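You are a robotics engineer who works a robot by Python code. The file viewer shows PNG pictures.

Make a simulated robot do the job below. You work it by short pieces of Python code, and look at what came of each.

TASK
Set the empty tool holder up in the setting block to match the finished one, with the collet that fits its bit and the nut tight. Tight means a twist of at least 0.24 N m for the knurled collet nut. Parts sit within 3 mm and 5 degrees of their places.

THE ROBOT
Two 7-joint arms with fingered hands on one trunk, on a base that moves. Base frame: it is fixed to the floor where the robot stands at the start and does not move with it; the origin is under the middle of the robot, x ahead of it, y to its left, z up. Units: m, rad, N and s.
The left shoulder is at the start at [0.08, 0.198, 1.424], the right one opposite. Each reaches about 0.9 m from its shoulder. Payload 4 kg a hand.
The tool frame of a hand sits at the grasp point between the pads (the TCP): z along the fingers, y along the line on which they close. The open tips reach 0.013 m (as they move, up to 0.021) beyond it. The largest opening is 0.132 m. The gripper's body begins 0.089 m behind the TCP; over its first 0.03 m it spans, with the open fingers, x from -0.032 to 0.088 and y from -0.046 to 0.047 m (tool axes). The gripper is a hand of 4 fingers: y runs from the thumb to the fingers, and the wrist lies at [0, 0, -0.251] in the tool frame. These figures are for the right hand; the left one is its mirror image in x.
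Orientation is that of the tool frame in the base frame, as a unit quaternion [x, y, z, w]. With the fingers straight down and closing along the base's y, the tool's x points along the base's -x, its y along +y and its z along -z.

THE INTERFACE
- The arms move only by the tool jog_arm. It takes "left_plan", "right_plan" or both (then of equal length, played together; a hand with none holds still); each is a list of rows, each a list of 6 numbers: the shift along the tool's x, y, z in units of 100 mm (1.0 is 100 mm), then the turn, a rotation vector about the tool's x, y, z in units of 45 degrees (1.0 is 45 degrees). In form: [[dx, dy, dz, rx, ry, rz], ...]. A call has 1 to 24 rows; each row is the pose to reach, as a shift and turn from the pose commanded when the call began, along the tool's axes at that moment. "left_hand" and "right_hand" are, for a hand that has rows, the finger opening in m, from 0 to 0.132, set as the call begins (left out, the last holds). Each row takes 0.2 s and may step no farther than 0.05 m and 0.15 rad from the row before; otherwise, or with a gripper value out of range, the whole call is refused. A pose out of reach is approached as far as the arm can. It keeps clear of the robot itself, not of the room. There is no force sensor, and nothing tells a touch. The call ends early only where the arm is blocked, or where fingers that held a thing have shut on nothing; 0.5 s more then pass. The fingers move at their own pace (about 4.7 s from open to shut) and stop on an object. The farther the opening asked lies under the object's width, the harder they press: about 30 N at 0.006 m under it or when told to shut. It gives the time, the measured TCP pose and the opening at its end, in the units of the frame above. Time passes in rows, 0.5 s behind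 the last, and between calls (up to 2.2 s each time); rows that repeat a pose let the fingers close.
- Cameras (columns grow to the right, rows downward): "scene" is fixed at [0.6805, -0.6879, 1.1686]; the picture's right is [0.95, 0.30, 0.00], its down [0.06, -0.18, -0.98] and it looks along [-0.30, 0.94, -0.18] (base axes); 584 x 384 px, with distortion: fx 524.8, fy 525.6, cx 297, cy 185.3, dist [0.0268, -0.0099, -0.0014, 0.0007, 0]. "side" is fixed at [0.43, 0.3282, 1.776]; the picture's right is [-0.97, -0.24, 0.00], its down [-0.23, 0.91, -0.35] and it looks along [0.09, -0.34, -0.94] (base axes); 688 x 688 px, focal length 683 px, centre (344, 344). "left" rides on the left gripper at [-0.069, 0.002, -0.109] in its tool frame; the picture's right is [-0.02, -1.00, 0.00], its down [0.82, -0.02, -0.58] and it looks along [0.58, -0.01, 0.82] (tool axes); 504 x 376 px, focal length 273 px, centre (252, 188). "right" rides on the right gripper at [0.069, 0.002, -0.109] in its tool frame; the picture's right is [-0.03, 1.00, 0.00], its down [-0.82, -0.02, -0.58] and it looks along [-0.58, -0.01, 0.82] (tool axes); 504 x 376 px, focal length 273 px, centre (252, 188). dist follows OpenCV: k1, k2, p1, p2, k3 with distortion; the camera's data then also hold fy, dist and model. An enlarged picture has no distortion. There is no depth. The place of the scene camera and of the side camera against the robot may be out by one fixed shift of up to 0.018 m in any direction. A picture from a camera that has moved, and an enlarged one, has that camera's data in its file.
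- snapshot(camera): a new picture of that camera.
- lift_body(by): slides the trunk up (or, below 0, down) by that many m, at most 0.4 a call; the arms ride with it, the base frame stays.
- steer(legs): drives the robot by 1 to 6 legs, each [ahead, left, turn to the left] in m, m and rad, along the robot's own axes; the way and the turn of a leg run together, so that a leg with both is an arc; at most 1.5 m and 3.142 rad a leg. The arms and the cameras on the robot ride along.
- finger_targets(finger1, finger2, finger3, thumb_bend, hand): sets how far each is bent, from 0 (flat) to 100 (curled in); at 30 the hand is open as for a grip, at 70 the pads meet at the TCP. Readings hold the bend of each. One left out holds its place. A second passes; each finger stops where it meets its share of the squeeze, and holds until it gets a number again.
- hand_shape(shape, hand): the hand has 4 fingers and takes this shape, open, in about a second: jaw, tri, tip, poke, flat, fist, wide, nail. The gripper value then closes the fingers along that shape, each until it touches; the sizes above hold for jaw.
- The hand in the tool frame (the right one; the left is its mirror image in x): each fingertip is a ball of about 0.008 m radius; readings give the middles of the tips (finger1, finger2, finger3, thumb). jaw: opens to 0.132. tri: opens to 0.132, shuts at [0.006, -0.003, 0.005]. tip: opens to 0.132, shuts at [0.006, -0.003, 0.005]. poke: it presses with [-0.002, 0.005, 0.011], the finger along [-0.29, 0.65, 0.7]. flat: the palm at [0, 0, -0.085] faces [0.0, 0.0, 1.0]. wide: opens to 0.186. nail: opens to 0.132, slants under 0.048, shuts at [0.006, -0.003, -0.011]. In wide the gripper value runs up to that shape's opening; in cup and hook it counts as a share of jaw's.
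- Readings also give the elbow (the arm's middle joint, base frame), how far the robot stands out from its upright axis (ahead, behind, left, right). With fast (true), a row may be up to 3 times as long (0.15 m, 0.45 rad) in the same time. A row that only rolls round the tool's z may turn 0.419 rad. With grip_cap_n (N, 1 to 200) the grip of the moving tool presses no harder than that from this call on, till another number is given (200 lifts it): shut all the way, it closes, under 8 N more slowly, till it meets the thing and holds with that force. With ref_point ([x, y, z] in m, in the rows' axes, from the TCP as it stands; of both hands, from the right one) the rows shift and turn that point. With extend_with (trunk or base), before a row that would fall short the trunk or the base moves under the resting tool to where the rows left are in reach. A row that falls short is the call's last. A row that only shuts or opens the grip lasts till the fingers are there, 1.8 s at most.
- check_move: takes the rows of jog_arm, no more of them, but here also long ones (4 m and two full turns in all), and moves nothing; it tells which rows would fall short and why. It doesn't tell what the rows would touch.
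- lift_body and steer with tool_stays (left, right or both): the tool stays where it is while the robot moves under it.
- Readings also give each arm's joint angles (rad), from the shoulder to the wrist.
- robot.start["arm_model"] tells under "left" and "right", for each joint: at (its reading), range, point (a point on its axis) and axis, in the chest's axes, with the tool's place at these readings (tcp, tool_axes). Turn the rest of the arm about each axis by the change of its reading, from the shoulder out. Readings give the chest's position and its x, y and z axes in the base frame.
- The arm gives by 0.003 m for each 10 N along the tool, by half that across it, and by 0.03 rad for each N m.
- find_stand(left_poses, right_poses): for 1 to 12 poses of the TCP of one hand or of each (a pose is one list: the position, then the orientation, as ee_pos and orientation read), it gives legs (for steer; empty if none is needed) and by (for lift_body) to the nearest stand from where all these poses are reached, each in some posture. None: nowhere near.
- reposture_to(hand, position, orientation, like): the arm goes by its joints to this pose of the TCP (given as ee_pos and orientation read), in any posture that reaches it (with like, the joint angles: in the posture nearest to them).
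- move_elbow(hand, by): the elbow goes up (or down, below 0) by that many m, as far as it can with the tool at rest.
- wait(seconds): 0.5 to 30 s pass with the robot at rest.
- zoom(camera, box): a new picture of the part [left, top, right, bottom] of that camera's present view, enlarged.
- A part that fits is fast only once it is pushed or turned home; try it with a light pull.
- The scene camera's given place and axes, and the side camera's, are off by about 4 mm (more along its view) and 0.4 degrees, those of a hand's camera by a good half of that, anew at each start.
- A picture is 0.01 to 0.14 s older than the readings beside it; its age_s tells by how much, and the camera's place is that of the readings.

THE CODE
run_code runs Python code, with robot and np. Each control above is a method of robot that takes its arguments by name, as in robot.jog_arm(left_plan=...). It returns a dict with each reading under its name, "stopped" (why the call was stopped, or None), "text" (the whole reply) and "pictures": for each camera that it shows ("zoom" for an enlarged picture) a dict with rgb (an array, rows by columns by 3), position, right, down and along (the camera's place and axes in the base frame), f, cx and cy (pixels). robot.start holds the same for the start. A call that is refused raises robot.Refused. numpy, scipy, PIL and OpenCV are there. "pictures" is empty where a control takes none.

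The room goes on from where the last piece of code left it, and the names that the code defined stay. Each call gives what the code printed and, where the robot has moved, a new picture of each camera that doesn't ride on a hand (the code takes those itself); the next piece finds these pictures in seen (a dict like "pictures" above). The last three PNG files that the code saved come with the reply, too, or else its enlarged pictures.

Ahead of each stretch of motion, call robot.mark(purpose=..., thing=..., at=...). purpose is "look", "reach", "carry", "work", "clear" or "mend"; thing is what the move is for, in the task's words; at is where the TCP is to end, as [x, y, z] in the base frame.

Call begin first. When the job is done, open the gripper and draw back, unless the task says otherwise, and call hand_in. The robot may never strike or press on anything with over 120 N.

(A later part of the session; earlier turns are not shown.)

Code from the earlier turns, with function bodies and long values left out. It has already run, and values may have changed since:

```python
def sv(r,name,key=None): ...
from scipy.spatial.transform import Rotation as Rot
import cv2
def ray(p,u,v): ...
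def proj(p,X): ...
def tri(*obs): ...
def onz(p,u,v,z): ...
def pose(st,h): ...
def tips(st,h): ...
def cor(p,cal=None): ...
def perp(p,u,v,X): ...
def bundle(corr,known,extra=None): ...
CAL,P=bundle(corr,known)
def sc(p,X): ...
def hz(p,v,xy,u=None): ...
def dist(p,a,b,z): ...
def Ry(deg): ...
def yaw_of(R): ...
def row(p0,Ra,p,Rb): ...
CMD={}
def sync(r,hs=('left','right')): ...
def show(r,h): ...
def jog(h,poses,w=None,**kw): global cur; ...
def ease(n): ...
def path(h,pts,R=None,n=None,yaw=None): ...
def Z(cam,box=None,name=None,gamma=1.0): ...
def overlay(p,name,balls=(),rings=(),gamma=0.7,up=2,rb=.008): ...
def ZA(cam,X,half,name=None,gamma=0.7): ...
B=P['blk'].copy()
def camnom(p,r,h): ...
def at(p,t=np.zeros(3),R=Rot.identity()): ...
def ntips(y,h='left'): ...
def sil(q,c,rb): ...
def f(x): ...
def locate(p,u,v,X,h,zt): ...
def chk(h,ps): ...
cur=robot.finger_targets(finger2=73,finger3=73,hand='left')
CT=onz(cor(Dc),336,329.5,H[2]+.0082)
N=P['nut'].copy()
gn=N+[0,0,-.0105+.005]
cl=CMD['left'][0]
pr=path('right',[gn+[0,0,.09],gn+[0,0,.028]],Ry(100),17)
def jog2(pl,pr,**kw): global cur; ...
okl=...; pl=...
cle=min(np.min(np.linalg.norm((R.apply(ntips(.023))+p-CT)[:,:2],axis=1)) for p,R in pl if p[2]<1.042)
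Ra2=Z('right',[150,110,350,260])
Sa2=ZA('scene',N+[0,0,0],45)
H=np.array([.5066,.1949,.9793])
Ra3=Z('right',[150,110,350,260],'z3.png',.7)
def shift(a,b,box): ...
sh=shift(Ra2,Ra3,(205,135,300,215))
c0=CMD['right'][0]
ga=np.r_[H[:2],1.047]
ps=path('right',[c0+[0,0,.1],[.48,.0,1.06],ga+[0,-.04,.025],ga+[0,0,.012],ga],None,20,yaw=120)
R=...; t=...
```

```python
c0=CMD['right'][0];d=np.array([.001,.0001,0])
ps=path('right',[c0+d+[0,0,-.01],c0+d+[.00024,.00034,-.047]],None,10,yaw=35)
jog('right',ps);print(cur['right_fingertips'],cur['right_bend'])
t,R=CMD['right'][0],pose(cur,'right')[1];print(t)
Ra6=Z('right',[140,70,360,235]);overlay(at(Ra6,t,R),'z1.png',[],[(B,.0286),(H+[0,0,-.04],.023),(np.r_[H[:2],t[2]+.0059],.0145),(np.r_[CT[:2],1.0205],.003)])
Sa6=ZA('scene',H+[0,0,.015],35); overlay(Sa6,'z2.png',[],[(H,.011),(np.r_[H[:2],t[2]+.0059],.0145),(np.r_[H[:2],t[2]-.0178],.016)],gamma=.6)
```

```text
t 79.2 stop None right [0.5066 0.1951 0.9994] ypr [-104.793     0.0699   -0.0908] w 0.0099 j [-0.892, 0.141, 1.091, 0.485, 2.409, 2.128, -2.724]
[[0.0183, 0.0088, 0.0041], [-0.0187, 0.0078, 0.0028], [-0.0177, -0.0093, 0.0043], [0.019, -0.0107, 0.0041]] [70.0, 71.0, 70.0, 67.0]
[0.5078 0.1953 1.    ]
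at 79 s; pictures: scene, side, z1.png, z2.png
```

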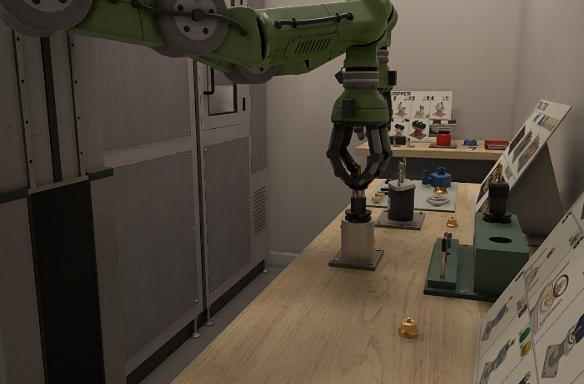

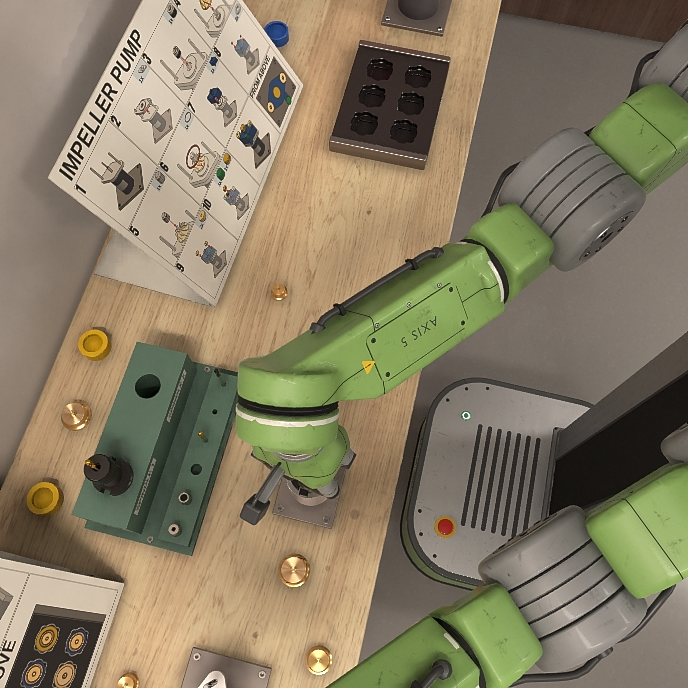

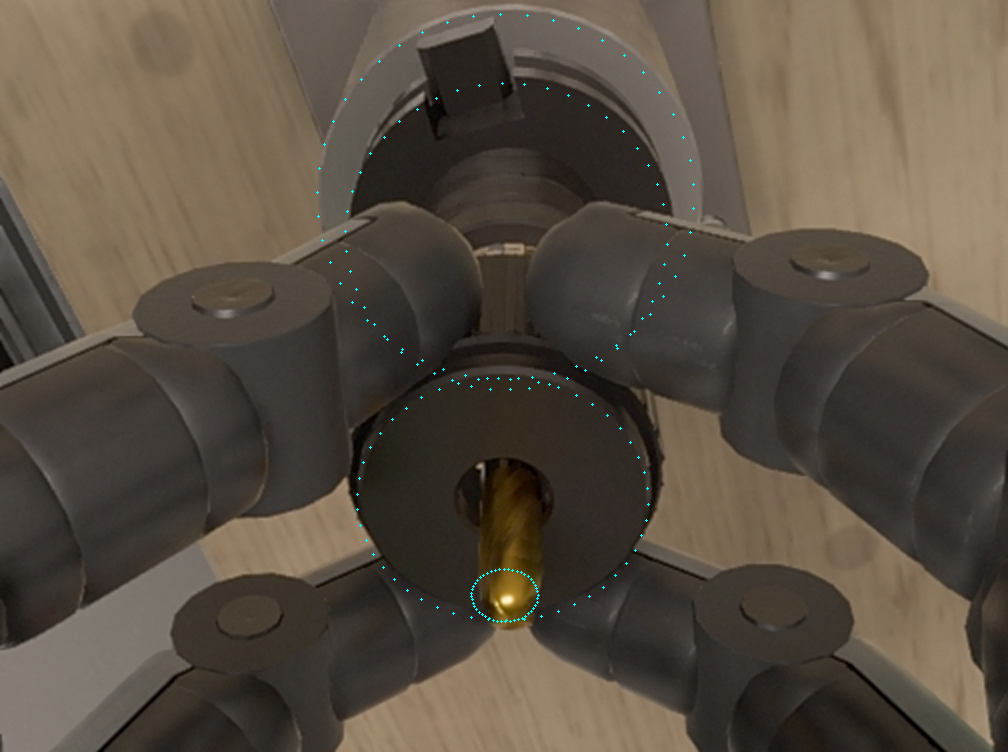

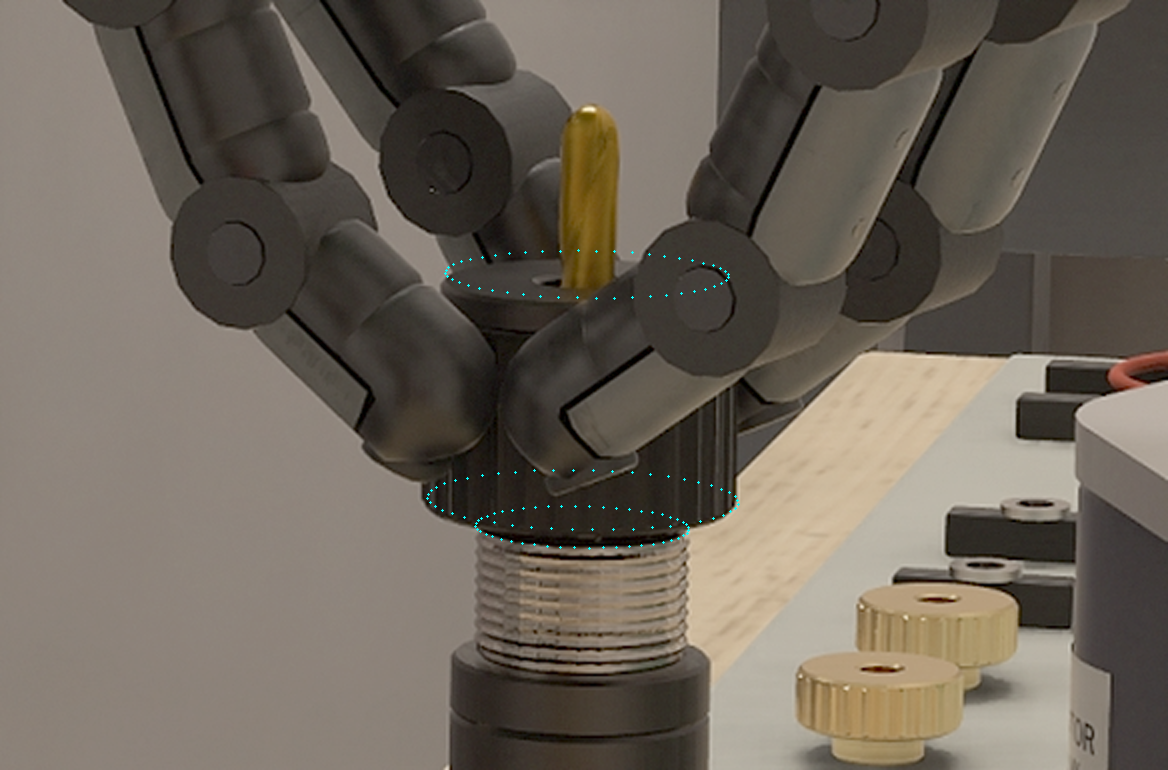

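```python
def lookn(name='z2.png'):
    t=CMD['right'][0]
    S=ZA('scene',H+[0,0,.012],35); overlay(S,name,[],[(np.r_[H[:2],t[2]+.0052],.0145),(np.r_[H[:2],t[2]-.0183],.016)],gamma=.55); print('cmd',t); return S
c0=CMD['right'][0]
jog('right',path('right',[c0+[.0003,0,-.001],c0+[.0003,0,-.007]],None,4));print(cur['right_fingertips'],cur['right_bend'])
Sa7=lookn(); Ra7=Z('right',[140,70,360,235],'z1.png',.6)
```

```text
t 80.5 stop None right [0.5073 0.1948 0.9931] ypr [-104.9537    0.0698   -0.0909] w 0.0099 j [-0.892, 0.143, 1.072, 0.49, 2.421, 2.107, -2.712]
[[0.0183, 0.0088, 0.0041], [-0.0187, 0.0078, 0.0028], [-0.0177, -0.0093, 0.0043], [0.0196, -0.0099, 0.0042]] [70.0, 71.0, 70.0, 67.0]
cmd [0.5081 0.1953 0.993 ]
at 80 s; pictures: scene, side, z2.png, z1.png
```

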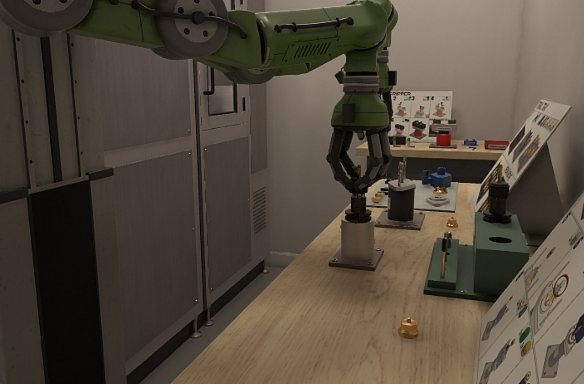

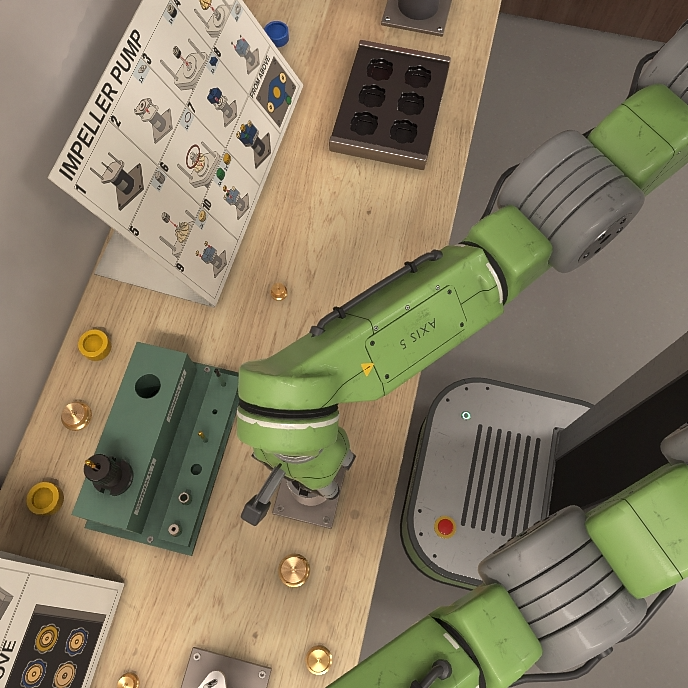

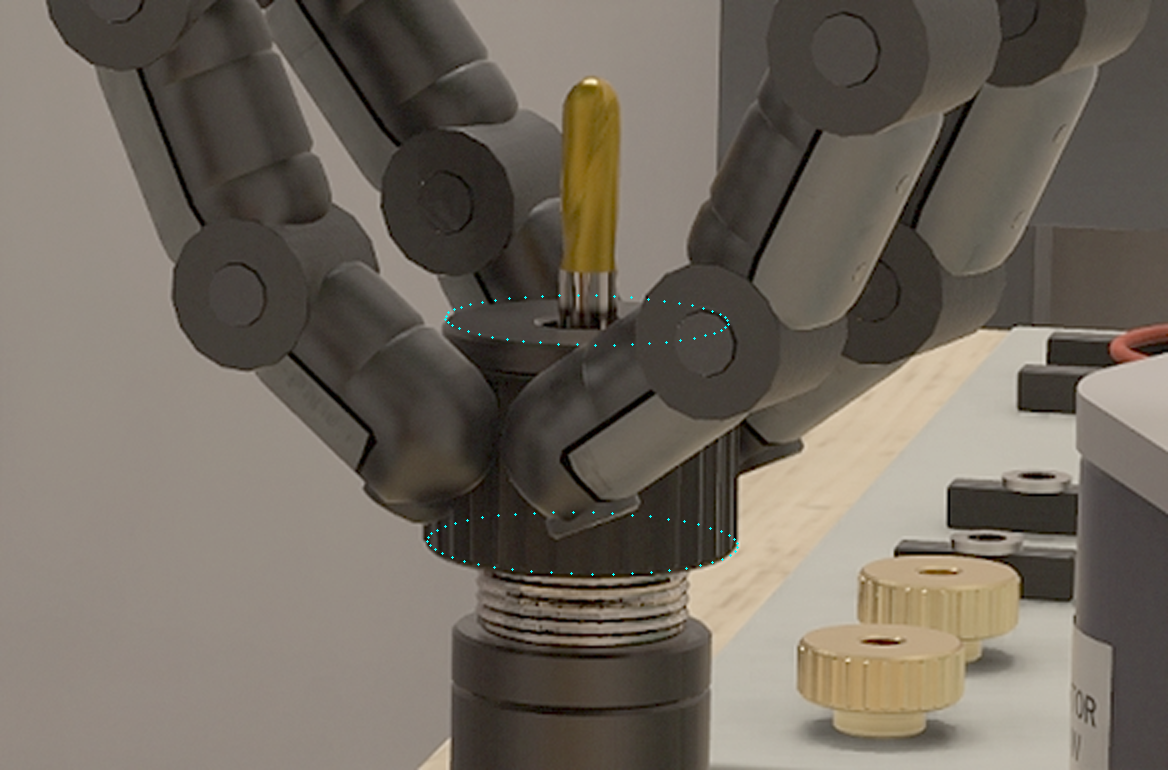

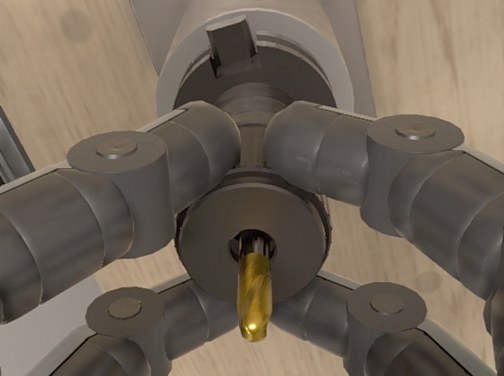

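```python
c0=CMD['right'][0]
jog('right',path('right',[c0+[.0001,0,-.005]],None,4));print(cur['right_fingertips'],cur['right_bend'])
Sa8=lookn(); Ra8=Z('right',[140,70,360,235],'z1.png',.6)
```

```text
t 81.8 stop None right [0.5078 0.1933 0.991 ] ypr [-104.7928    0.2516    0.0491] w 0.01 j [-0.892, 0.147, 1.063, 0.492, 2.426, 2.098, -2.707]
[[0.0184, 0.0093, 0.0033], [-0.0187, 0.0078, 0.0028], [-0.0177, -0.0093, 0.0043], [0.0196, -0.0099, 0.0042]] [70.0, 70.0, 70.0, 67.0]
cmd [0.5082 0.1953 0.988 ]
at 82 s; pictures: scene, side, z2.png, z1.png
```

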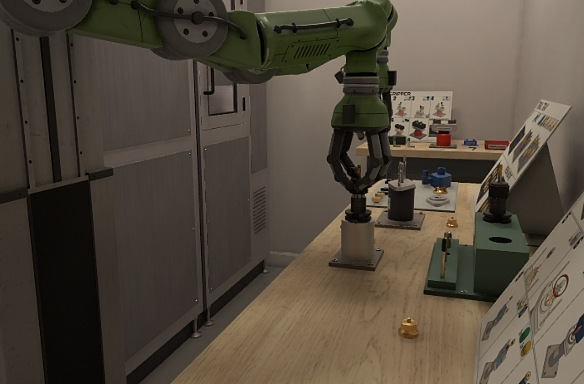

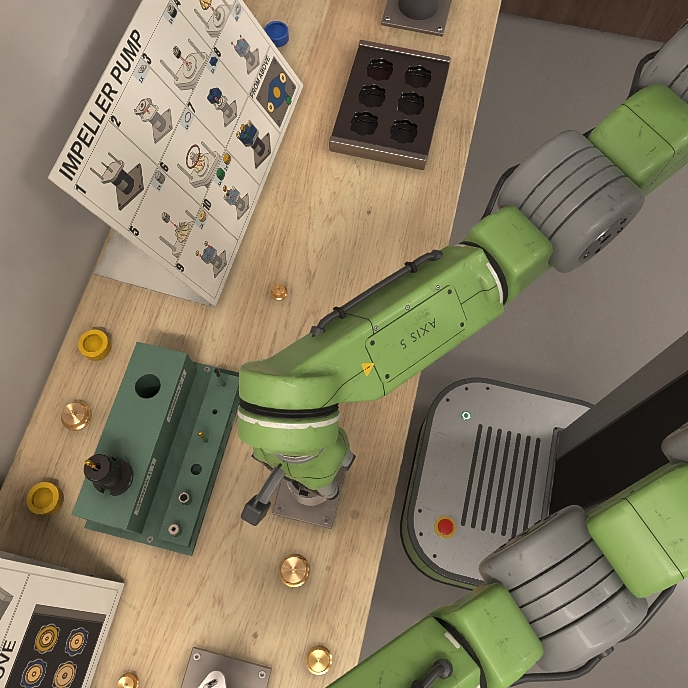

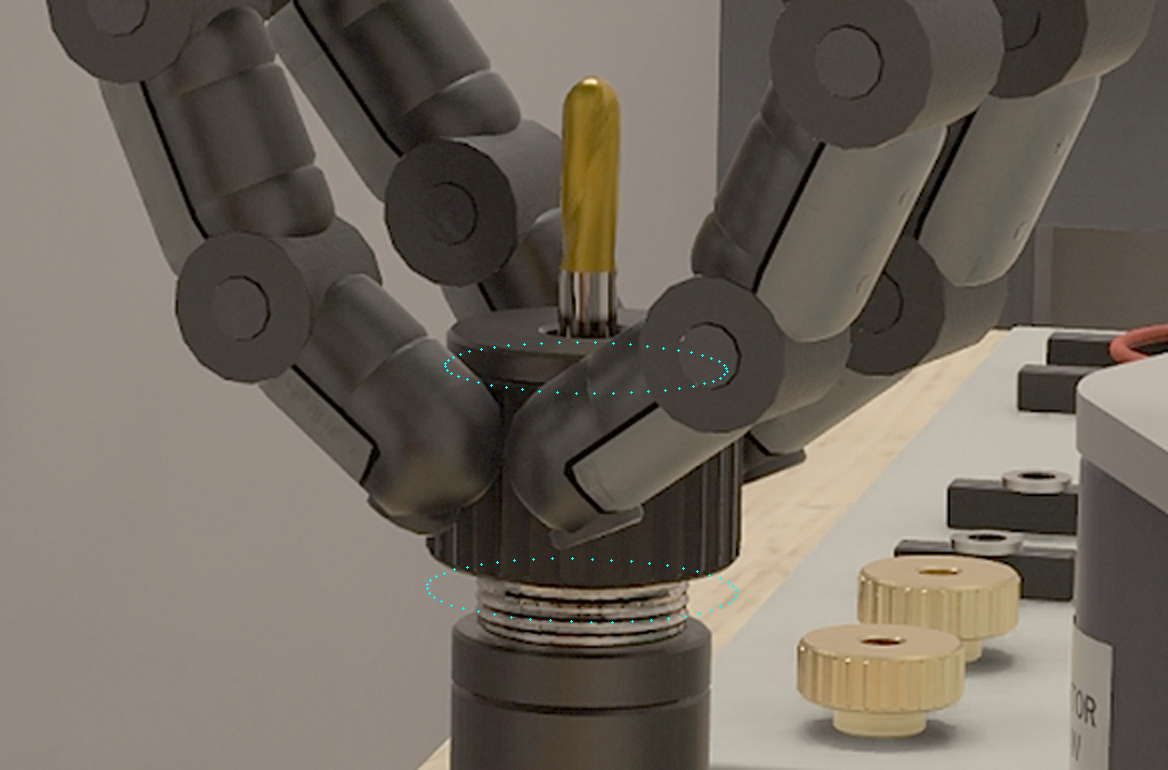

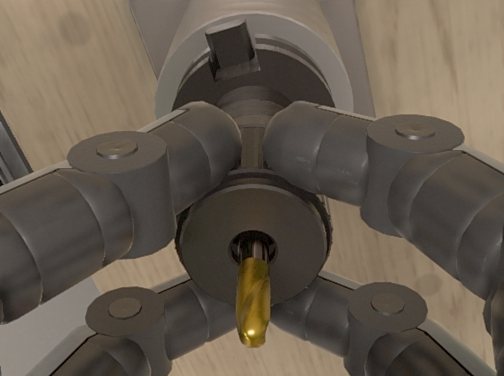

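```python
def turn(deg,n,off=(0,0,0),dz=0,dxy=(0,0)):
    p0,Ra=CMD['right'];c=p0+Ra.apply(off);out=[]
    t=np.arange(1,n+1)/n; ss=.75*t+.25*(.5-.5*np.cos(np.pi*t))
    for s in ss:
        R=Ra*Rot.from_rotvec([0,0,-np.radians(deg)*s]); out.append((c-R.apply(off)+s*np.r_[dxy,dz],R))
    return out
robot.mark(purpose='work',thing='knurled collet nut',at=[.5066,.1949,.989])
try: jog('right',turn(-320,18,(0,-.0007,0)))
except robot.Refused as e:
    print(e); jog('right',turn(-320,44,(0,-.0007,0)))
print(cur['right_fingertips'],cur['right_bend'],yaw_of(CMD['right'][1]))
Sa9=lookn(); Ra9=Z('right',[140,70,360,235],'z1.png',.6)
```

```text
t 85.9 stop None right [0.5077 0.1952 0.9896] ypr [-64.6787  -0.1581  -0.0355] w 0.0102 j [-0.894, 0.408, 0.298, 1.211, 2.175, 2.475, 2.628]
[[0.0184, 0.0093, 0.0033], [-0.0187, 0.0078, 0.0028], [-0.0177, -0.0093, 0.0043], [0.0196, -0.0099, 0.0042]] [70.0, 70.0, 70.0, 67.0] [-65.   0.   0.]
cmd [0.5082 0.1958 0.988 ]
at 86 s; pictures: scene, side, z2.png, z1.png
```

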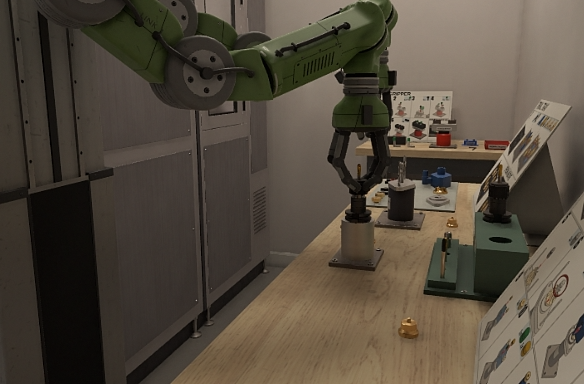

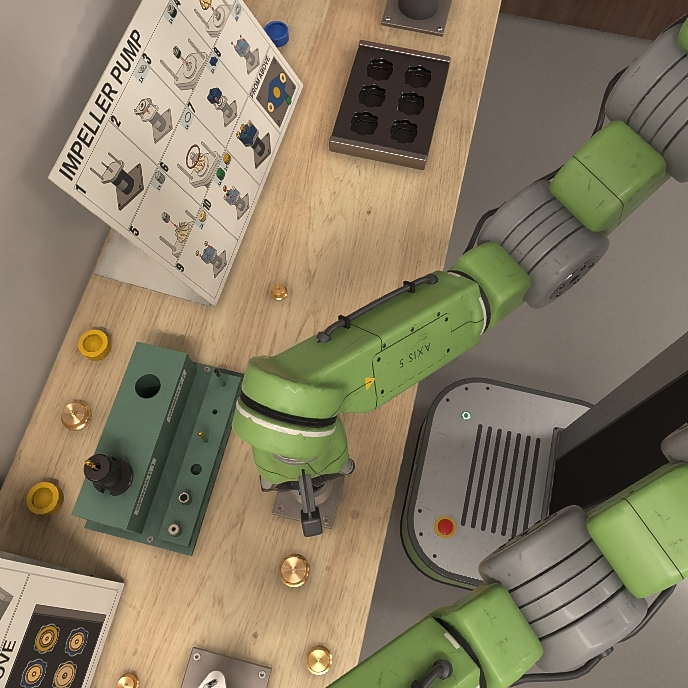

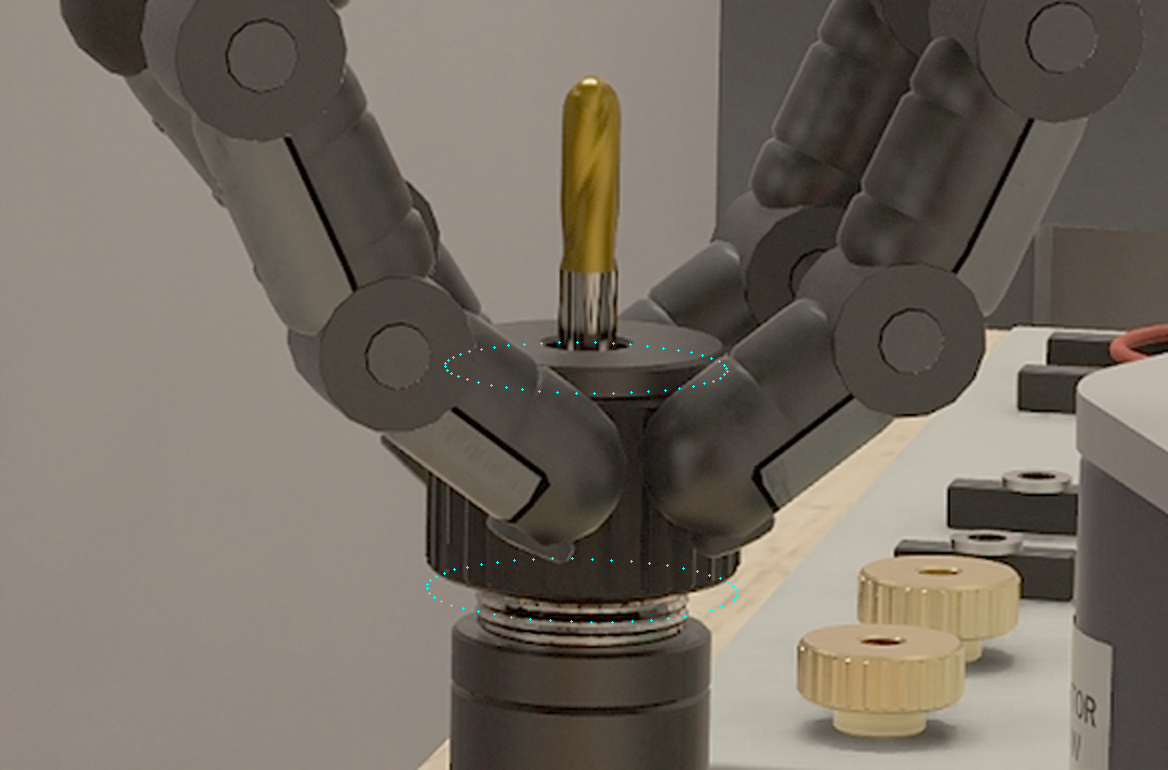

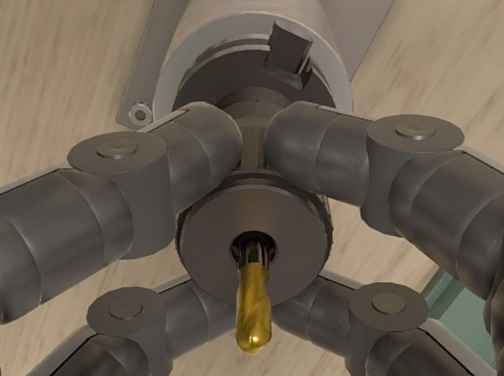

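```python
def stroke(deg=320,back=320,cap=12,w=.006,dzb=0,n=18):
    p0=CMD['right'][0]
    jog('right',[CMD['right']]*2+turn(back,18,dz=dzb,dxy=np.array([.5075,.1955])-p0[:2]),w=0.028)
    if cur['stopped']: return
    global Rfree; Rfree=Z('right',[140,70,360,235],'z3.png',.6)
    jog('right',[CMD['right']]*3+turn(-deg,n,dz=-.0015*deg/360),w=w,grip_cap_n=cap)
    print(cur['right_fingertips'],cur['right_bend'],yaw_of(CMD['right'][1]))
stroke(dzb=.001)
Sb1=lookn(); Rb1=Z('right',[140,70,360,235],'z1.png',.6)
```

```text
t 91.2 stop None right [0.5062 0.1949 0.9889] ypr [-104.5417   -0.2308    0.1111] w 0.0279 j [-0.895, 0.157, 0.997, 0.571, 2.398, 2.14, -2.731]
t 96.7 stop None right [0.507  0.1946 0.9861] ypr [-65.0913  -0.1849  -0.2898] w 0.0108 j [-0.895, 0.429, 0.241, 1.25, 2.164, 2.489, 2.625]
[[0.0182, 0.012, 0.0043], [-0.018, 0.008, 0.003], [-0.0175, -0.0066, 0.0026], [0.0189, -0.011, 0.0034]] [68.0, 71.0, 71.0, 67.0] [-65.   0.   0.]
cmd [0.5075 0.1955 0.9877]
at 97 s; pictures: scene, side, z3.png, z2.png, z1.png
```

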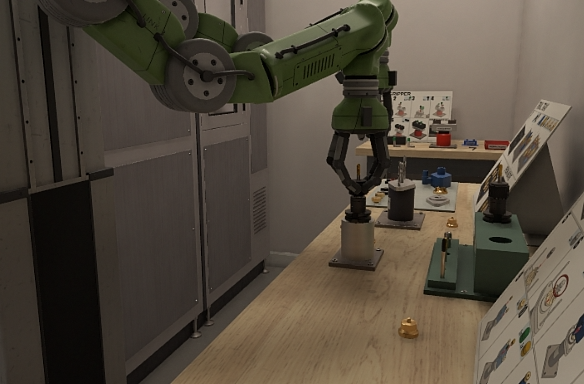

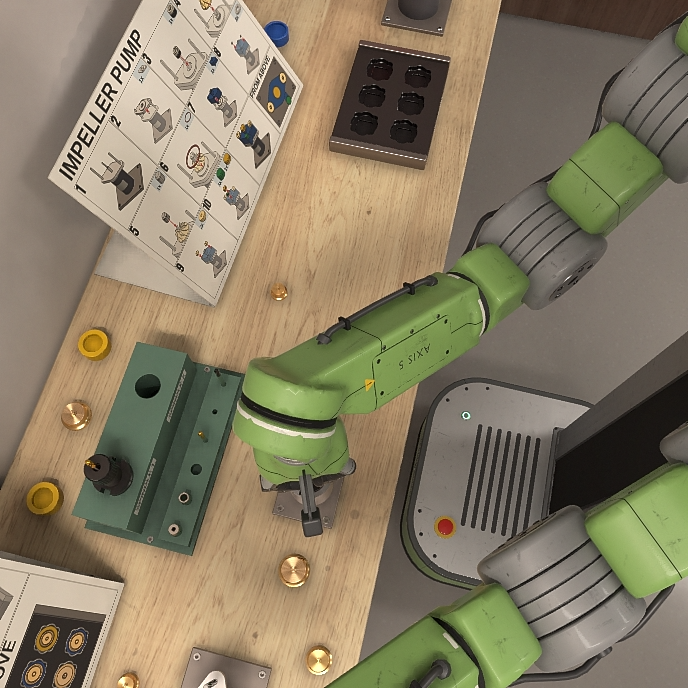

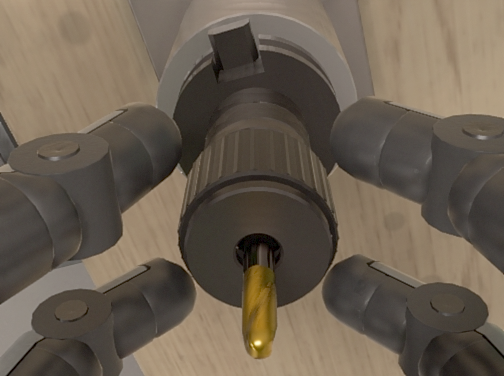

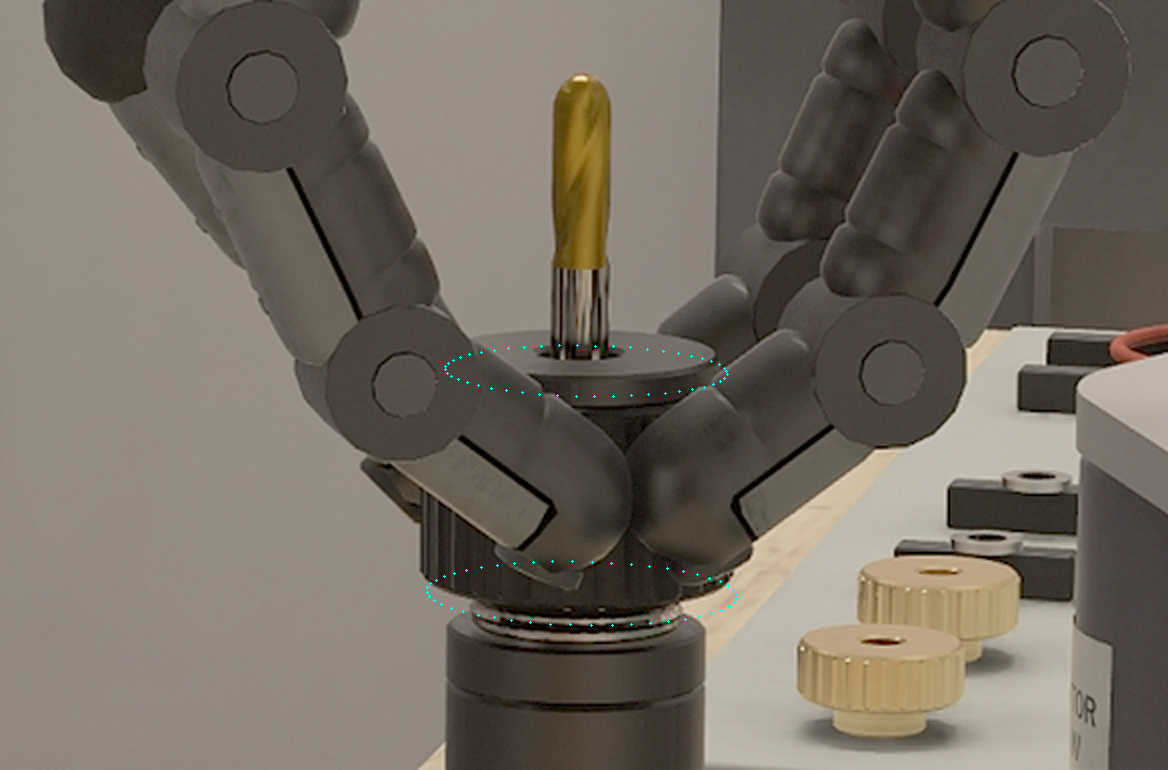

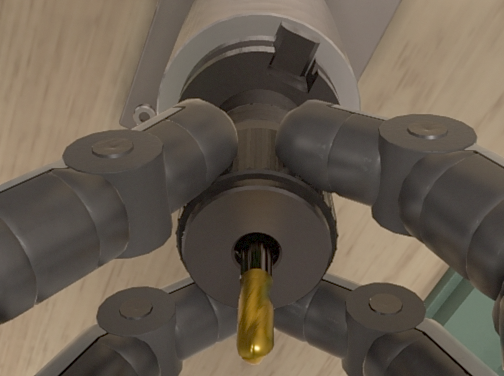

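```python
def stroke(deg=320,back=320,cap=12,w=.006,z0=None,n=18,push=.0015):
    p0=CMD['right'][0]
    jog('right',[CMD['right']]*2+turn(back,18,dz=z0-p0[2],dxy=np.array([.5079,.1955])-p0[:2]),w=0.028)
    if cur['stopped']: return
    global Rfree,Sfree; Rfree=Z('right',[140,70,360,235]); Sfree=ZA('scene',H+[0,0,.012],35,'z3.png',.55)
    ps=[(p-[0,0,push*min(1,(i+1)/3)],R) for i,(p,R) in enumerate(turn(-deg,n,dz=-.0015*deg/360))]
    jog('right',[CMD['right']]*2+ps,w=w,grip_cap_n=cap)
    print(cur['right_fingertips'],cur['right_bend'],yaw_of(CMD['right'][1]))
stroke(z0=.9885)
Sb2=lookn(); Rb2=Z('right',[140,70,360,235],'z1.png',.6)
```

```text
t 102.0 stop None right [0.5063 0.1956 0.9888] ypr [-104.9534   -0.1818   -0.1396] w 0.0293 j [-0.894, 0.166, 0.967, 0.595, 2.398, 2.147, -2.73]
t 107.1 stop None right [0.5082 0.1943 0.9856] ypr [-65.0917  -0.1582  -0.0349] w 0.0099 j [-0.892, 0.435, 0.229, 1.25, 2.182, 2.464, 2.642]
[[0.0182, 0.0095, 0.0038], [-0.0176, 0.008, 0.0024], [-0.0184, -0.0088, 0.0042], [0.0195, -0.01, 0.0044]] [70.0, 71.0, 70.0, 67.0] [-65.   0.   0.]
cmd [0.5079 0.1955 0.9857]
at 107 s; pictures: scene, side, z3.png, z2.png, z1.png
```

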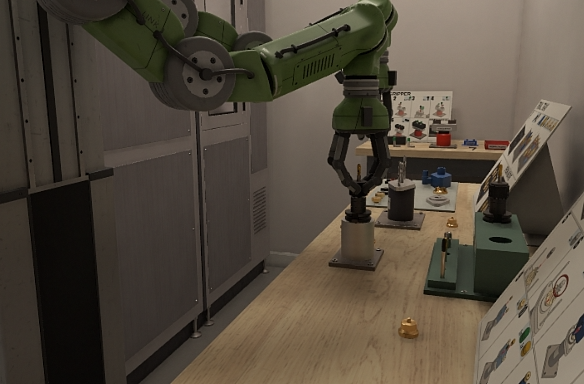

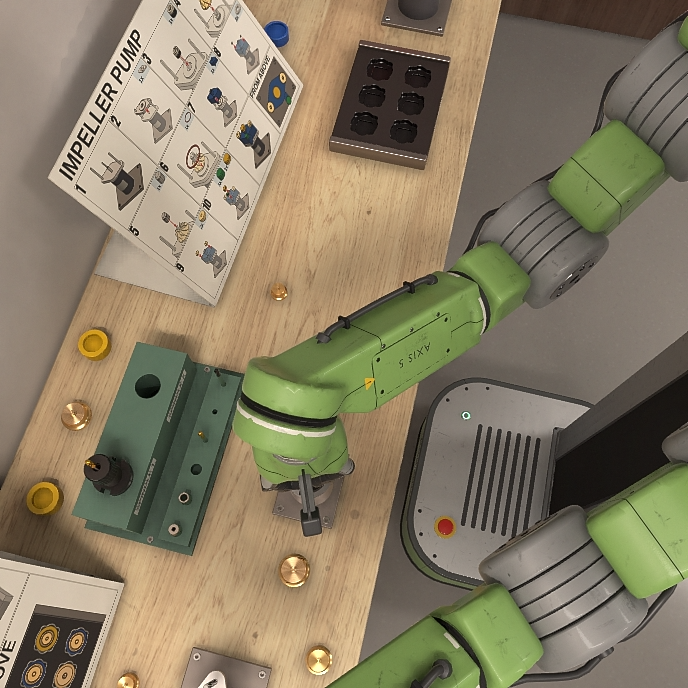

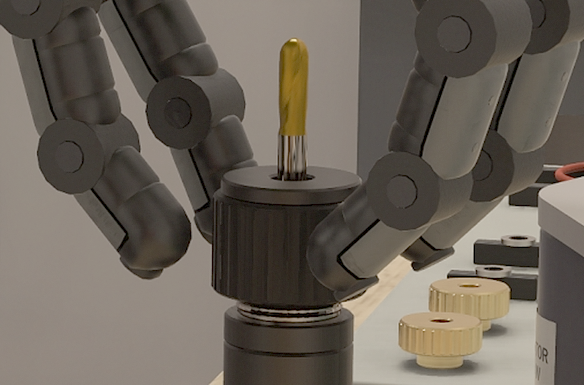

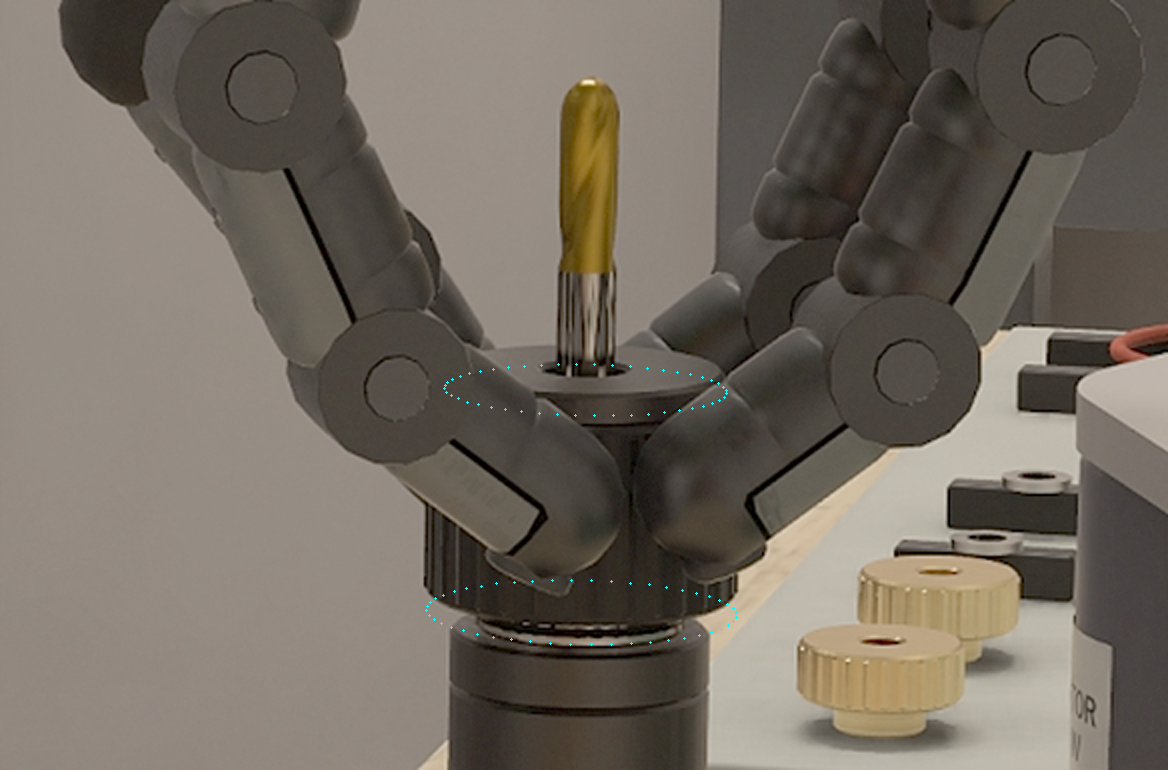

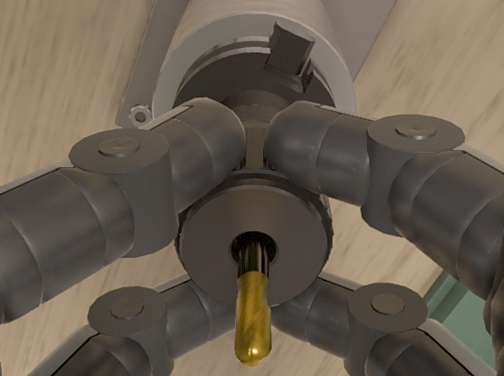

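```python
F=np.r_[P['fin'][:2],.9798]
Sf1=ZA('scene',F+[0,0,-.003],52); overlay(Sf1,'z1.png',[],[(F+[0,0,.0122],.0145),(F+[0,0,-.0537],.023),(F+[0,0,.044],.003)],gamma=.5)
Sf2=ZA('scene',H+[0,0,-.003],52); overlay(Sf2,'z2.png',[],[(H+[0,0,.0122],.0145),(H+[0,0,-.0537],.023),(H+[0,0,.044],.003)],gamma=.5)
```

```text
at 107 s; pictures: z1.png, z2.png
```

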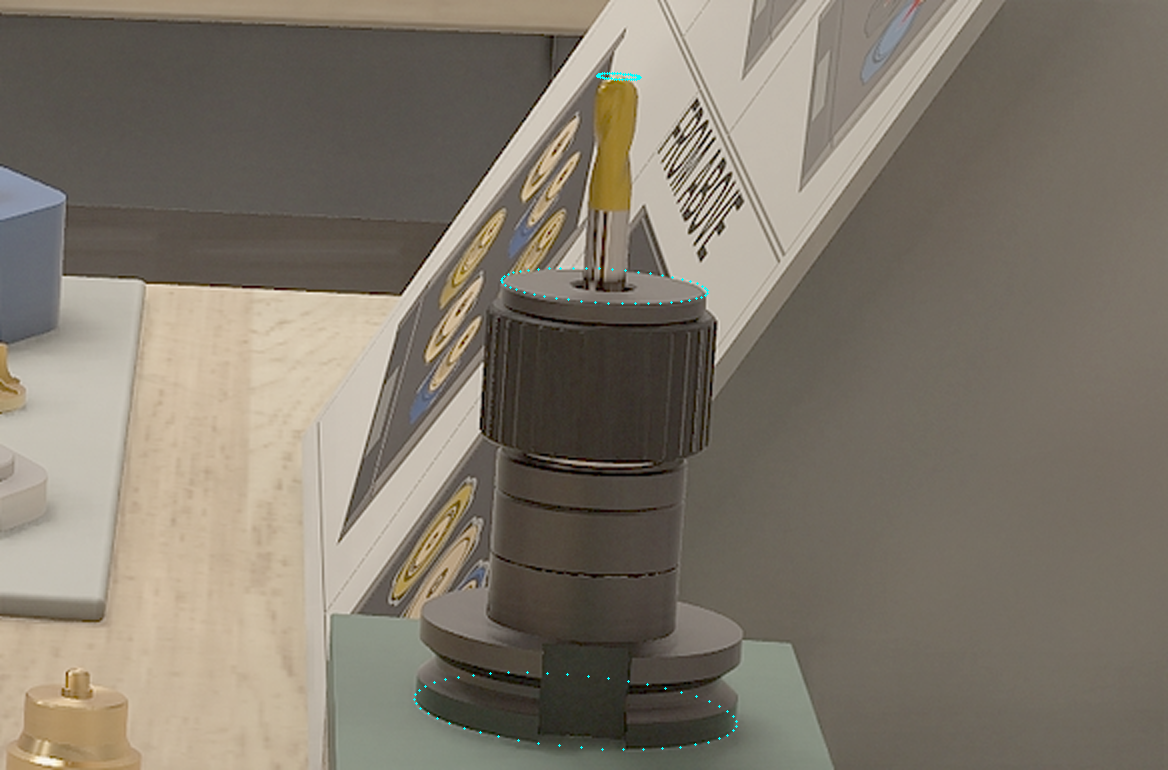

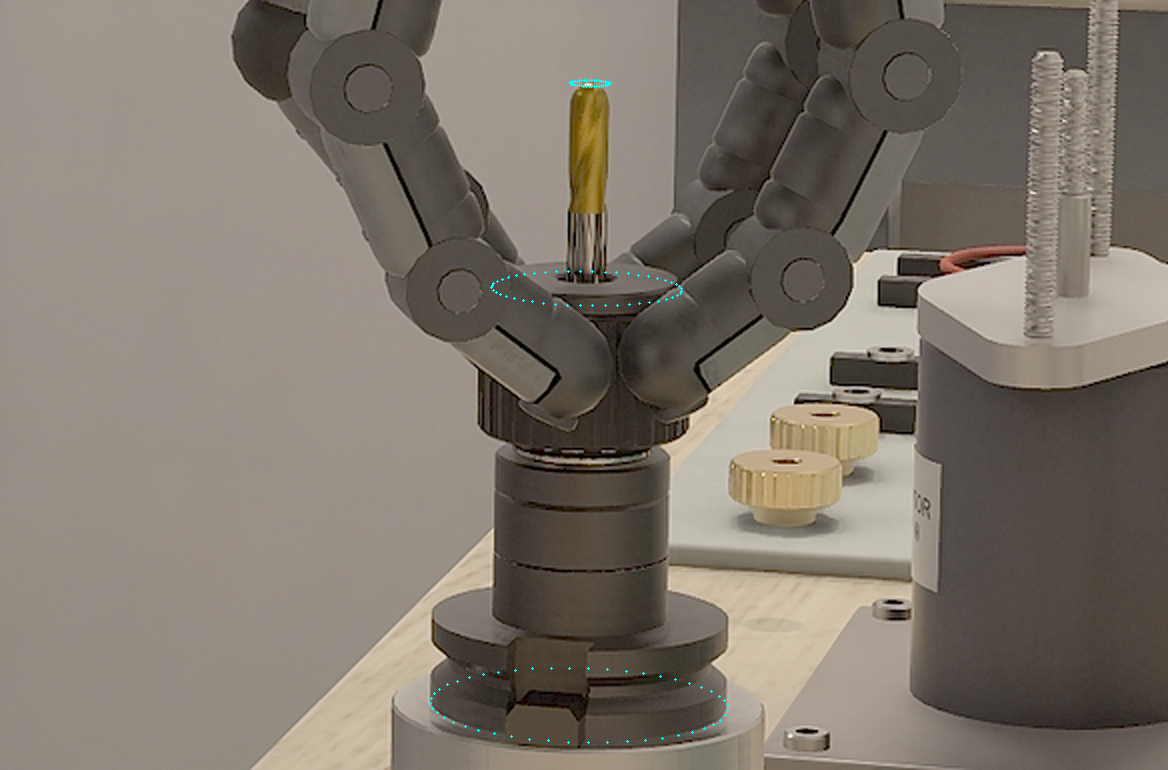

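```python
stroke(z0=.9866)
Sb3=lookn(); Rb3=Z('right',[140,70,360,235],'z1.png',.6)
```

```text
t 112.2 stop None right [0.5071 0.1963 0.9858] ypr [-104.7023   -0.3214    0.0415] w 0.0274 j [-0.895, 0.169, 0.955, 0.595, 2.402, 2.135, -2.726]
t 117.3 stop None right [0.5065 0.1949 0.9829] ypr [-64.9335  -0.0263  -0.2548] w 0.0094 j [-0.892, 0.435, 0.229, 1.239, 2.196, 2.449, 2.653]
[[0.0185, 0.0087, 0.0025], [-0.0183, 0.0097, 0.0043], [-0.018, -0.0103, 0.0045], [0.0196, -0.01, 0.0044]] [70.0, 70.0, 69.0, 67.0] [-65.   0.   0.]
cmd [0.5079 0.1955 0.9838]
at 117 s; pictures: scene, side, z3.png, z2.png, z1.png
```

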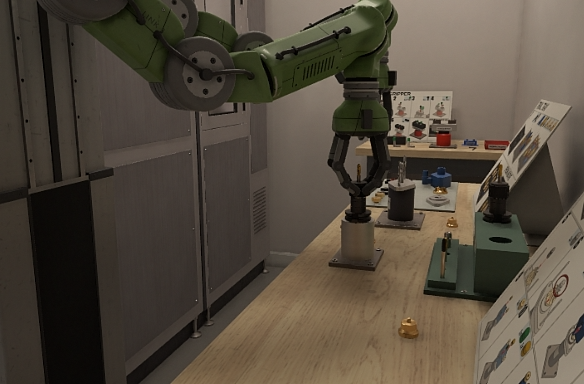

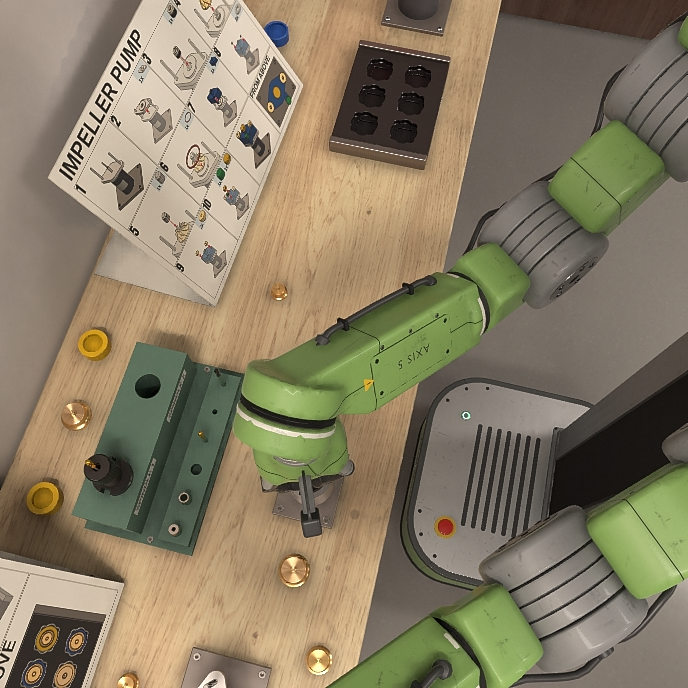

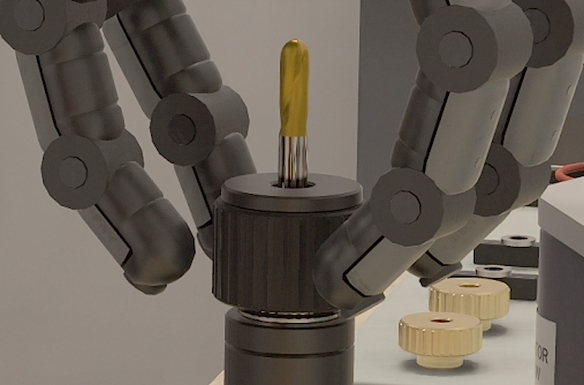

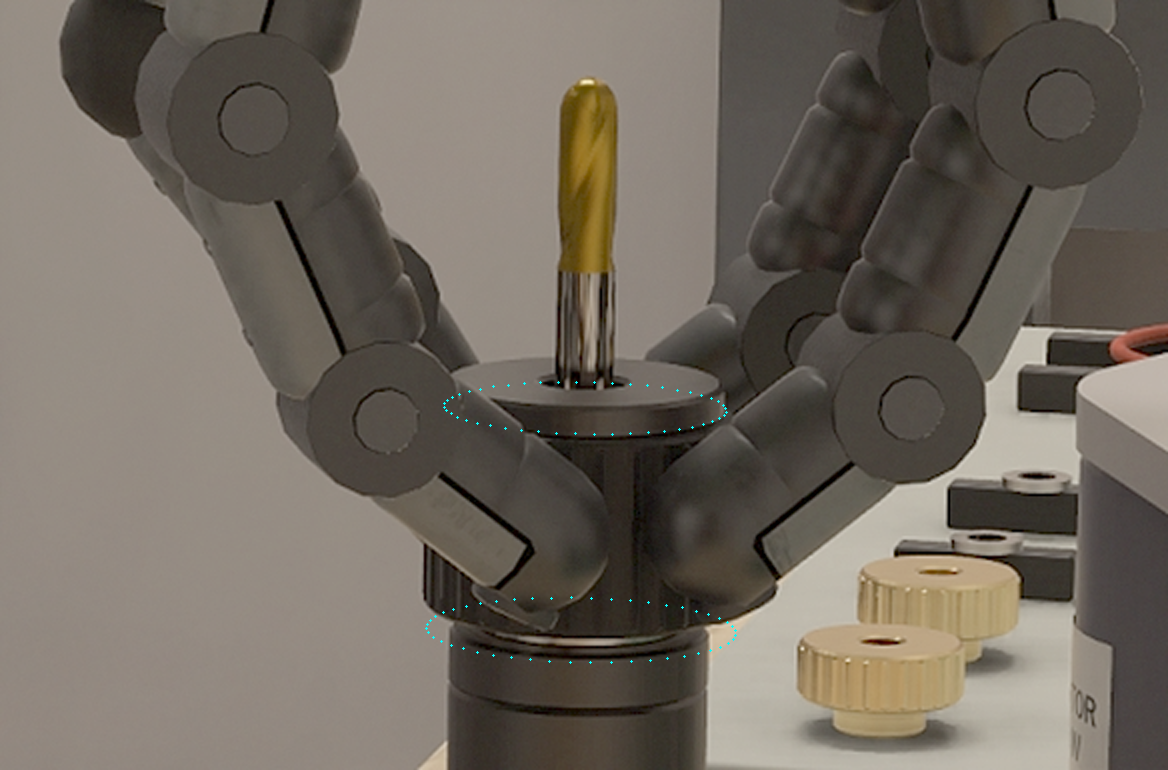

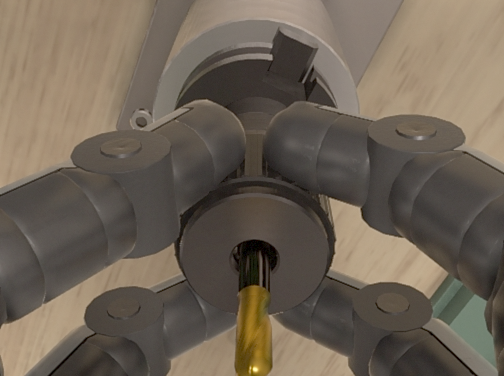

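```python
stroke(deg=80,back=220,cap=18,w=.005,z0=.9858,n=7)
print('yaw lag deg',yaw_of(pose(cur,'right')[1])[0]-yaw_of(CMD['right'][1])[0])
Sb4=lookn(); Rb4=Z('right',[140,70,360,235],'z1.png',.6)
```

```text
t 122.7 stop None right [0.5072 0.1947 0.9852] ypr [155.1789   0.273    0.1745] w 0.028 j [-0.894, 0.237, 0.703, 0.869, 2.311, 2.278, -1.068]
t 125.6 stop None right [0.5072 0.1955 0.9826] ypr [74.7946 -0.0696  0.0911] w 0.0113 j [-0.89, 0.309, 0.508, 1.037, 2.269, 2.354, 0.279]
[[0.0185, 0.0091, 0.0033], [-0.0182, 0.0096, 0.0034], [-0.0175, -0.0093, 0.0033], [0.0192, -0.0084, 0.0032]] [70.0, 70.0, 70.0, 68.0] [75.  0.  0.]
yaw lag deg -0.20541458755849362
cmd [0.5079 0.1955 0.984 ]
at 126 s; pictures: scene, side, z3.png, z2.png, z1.png
```

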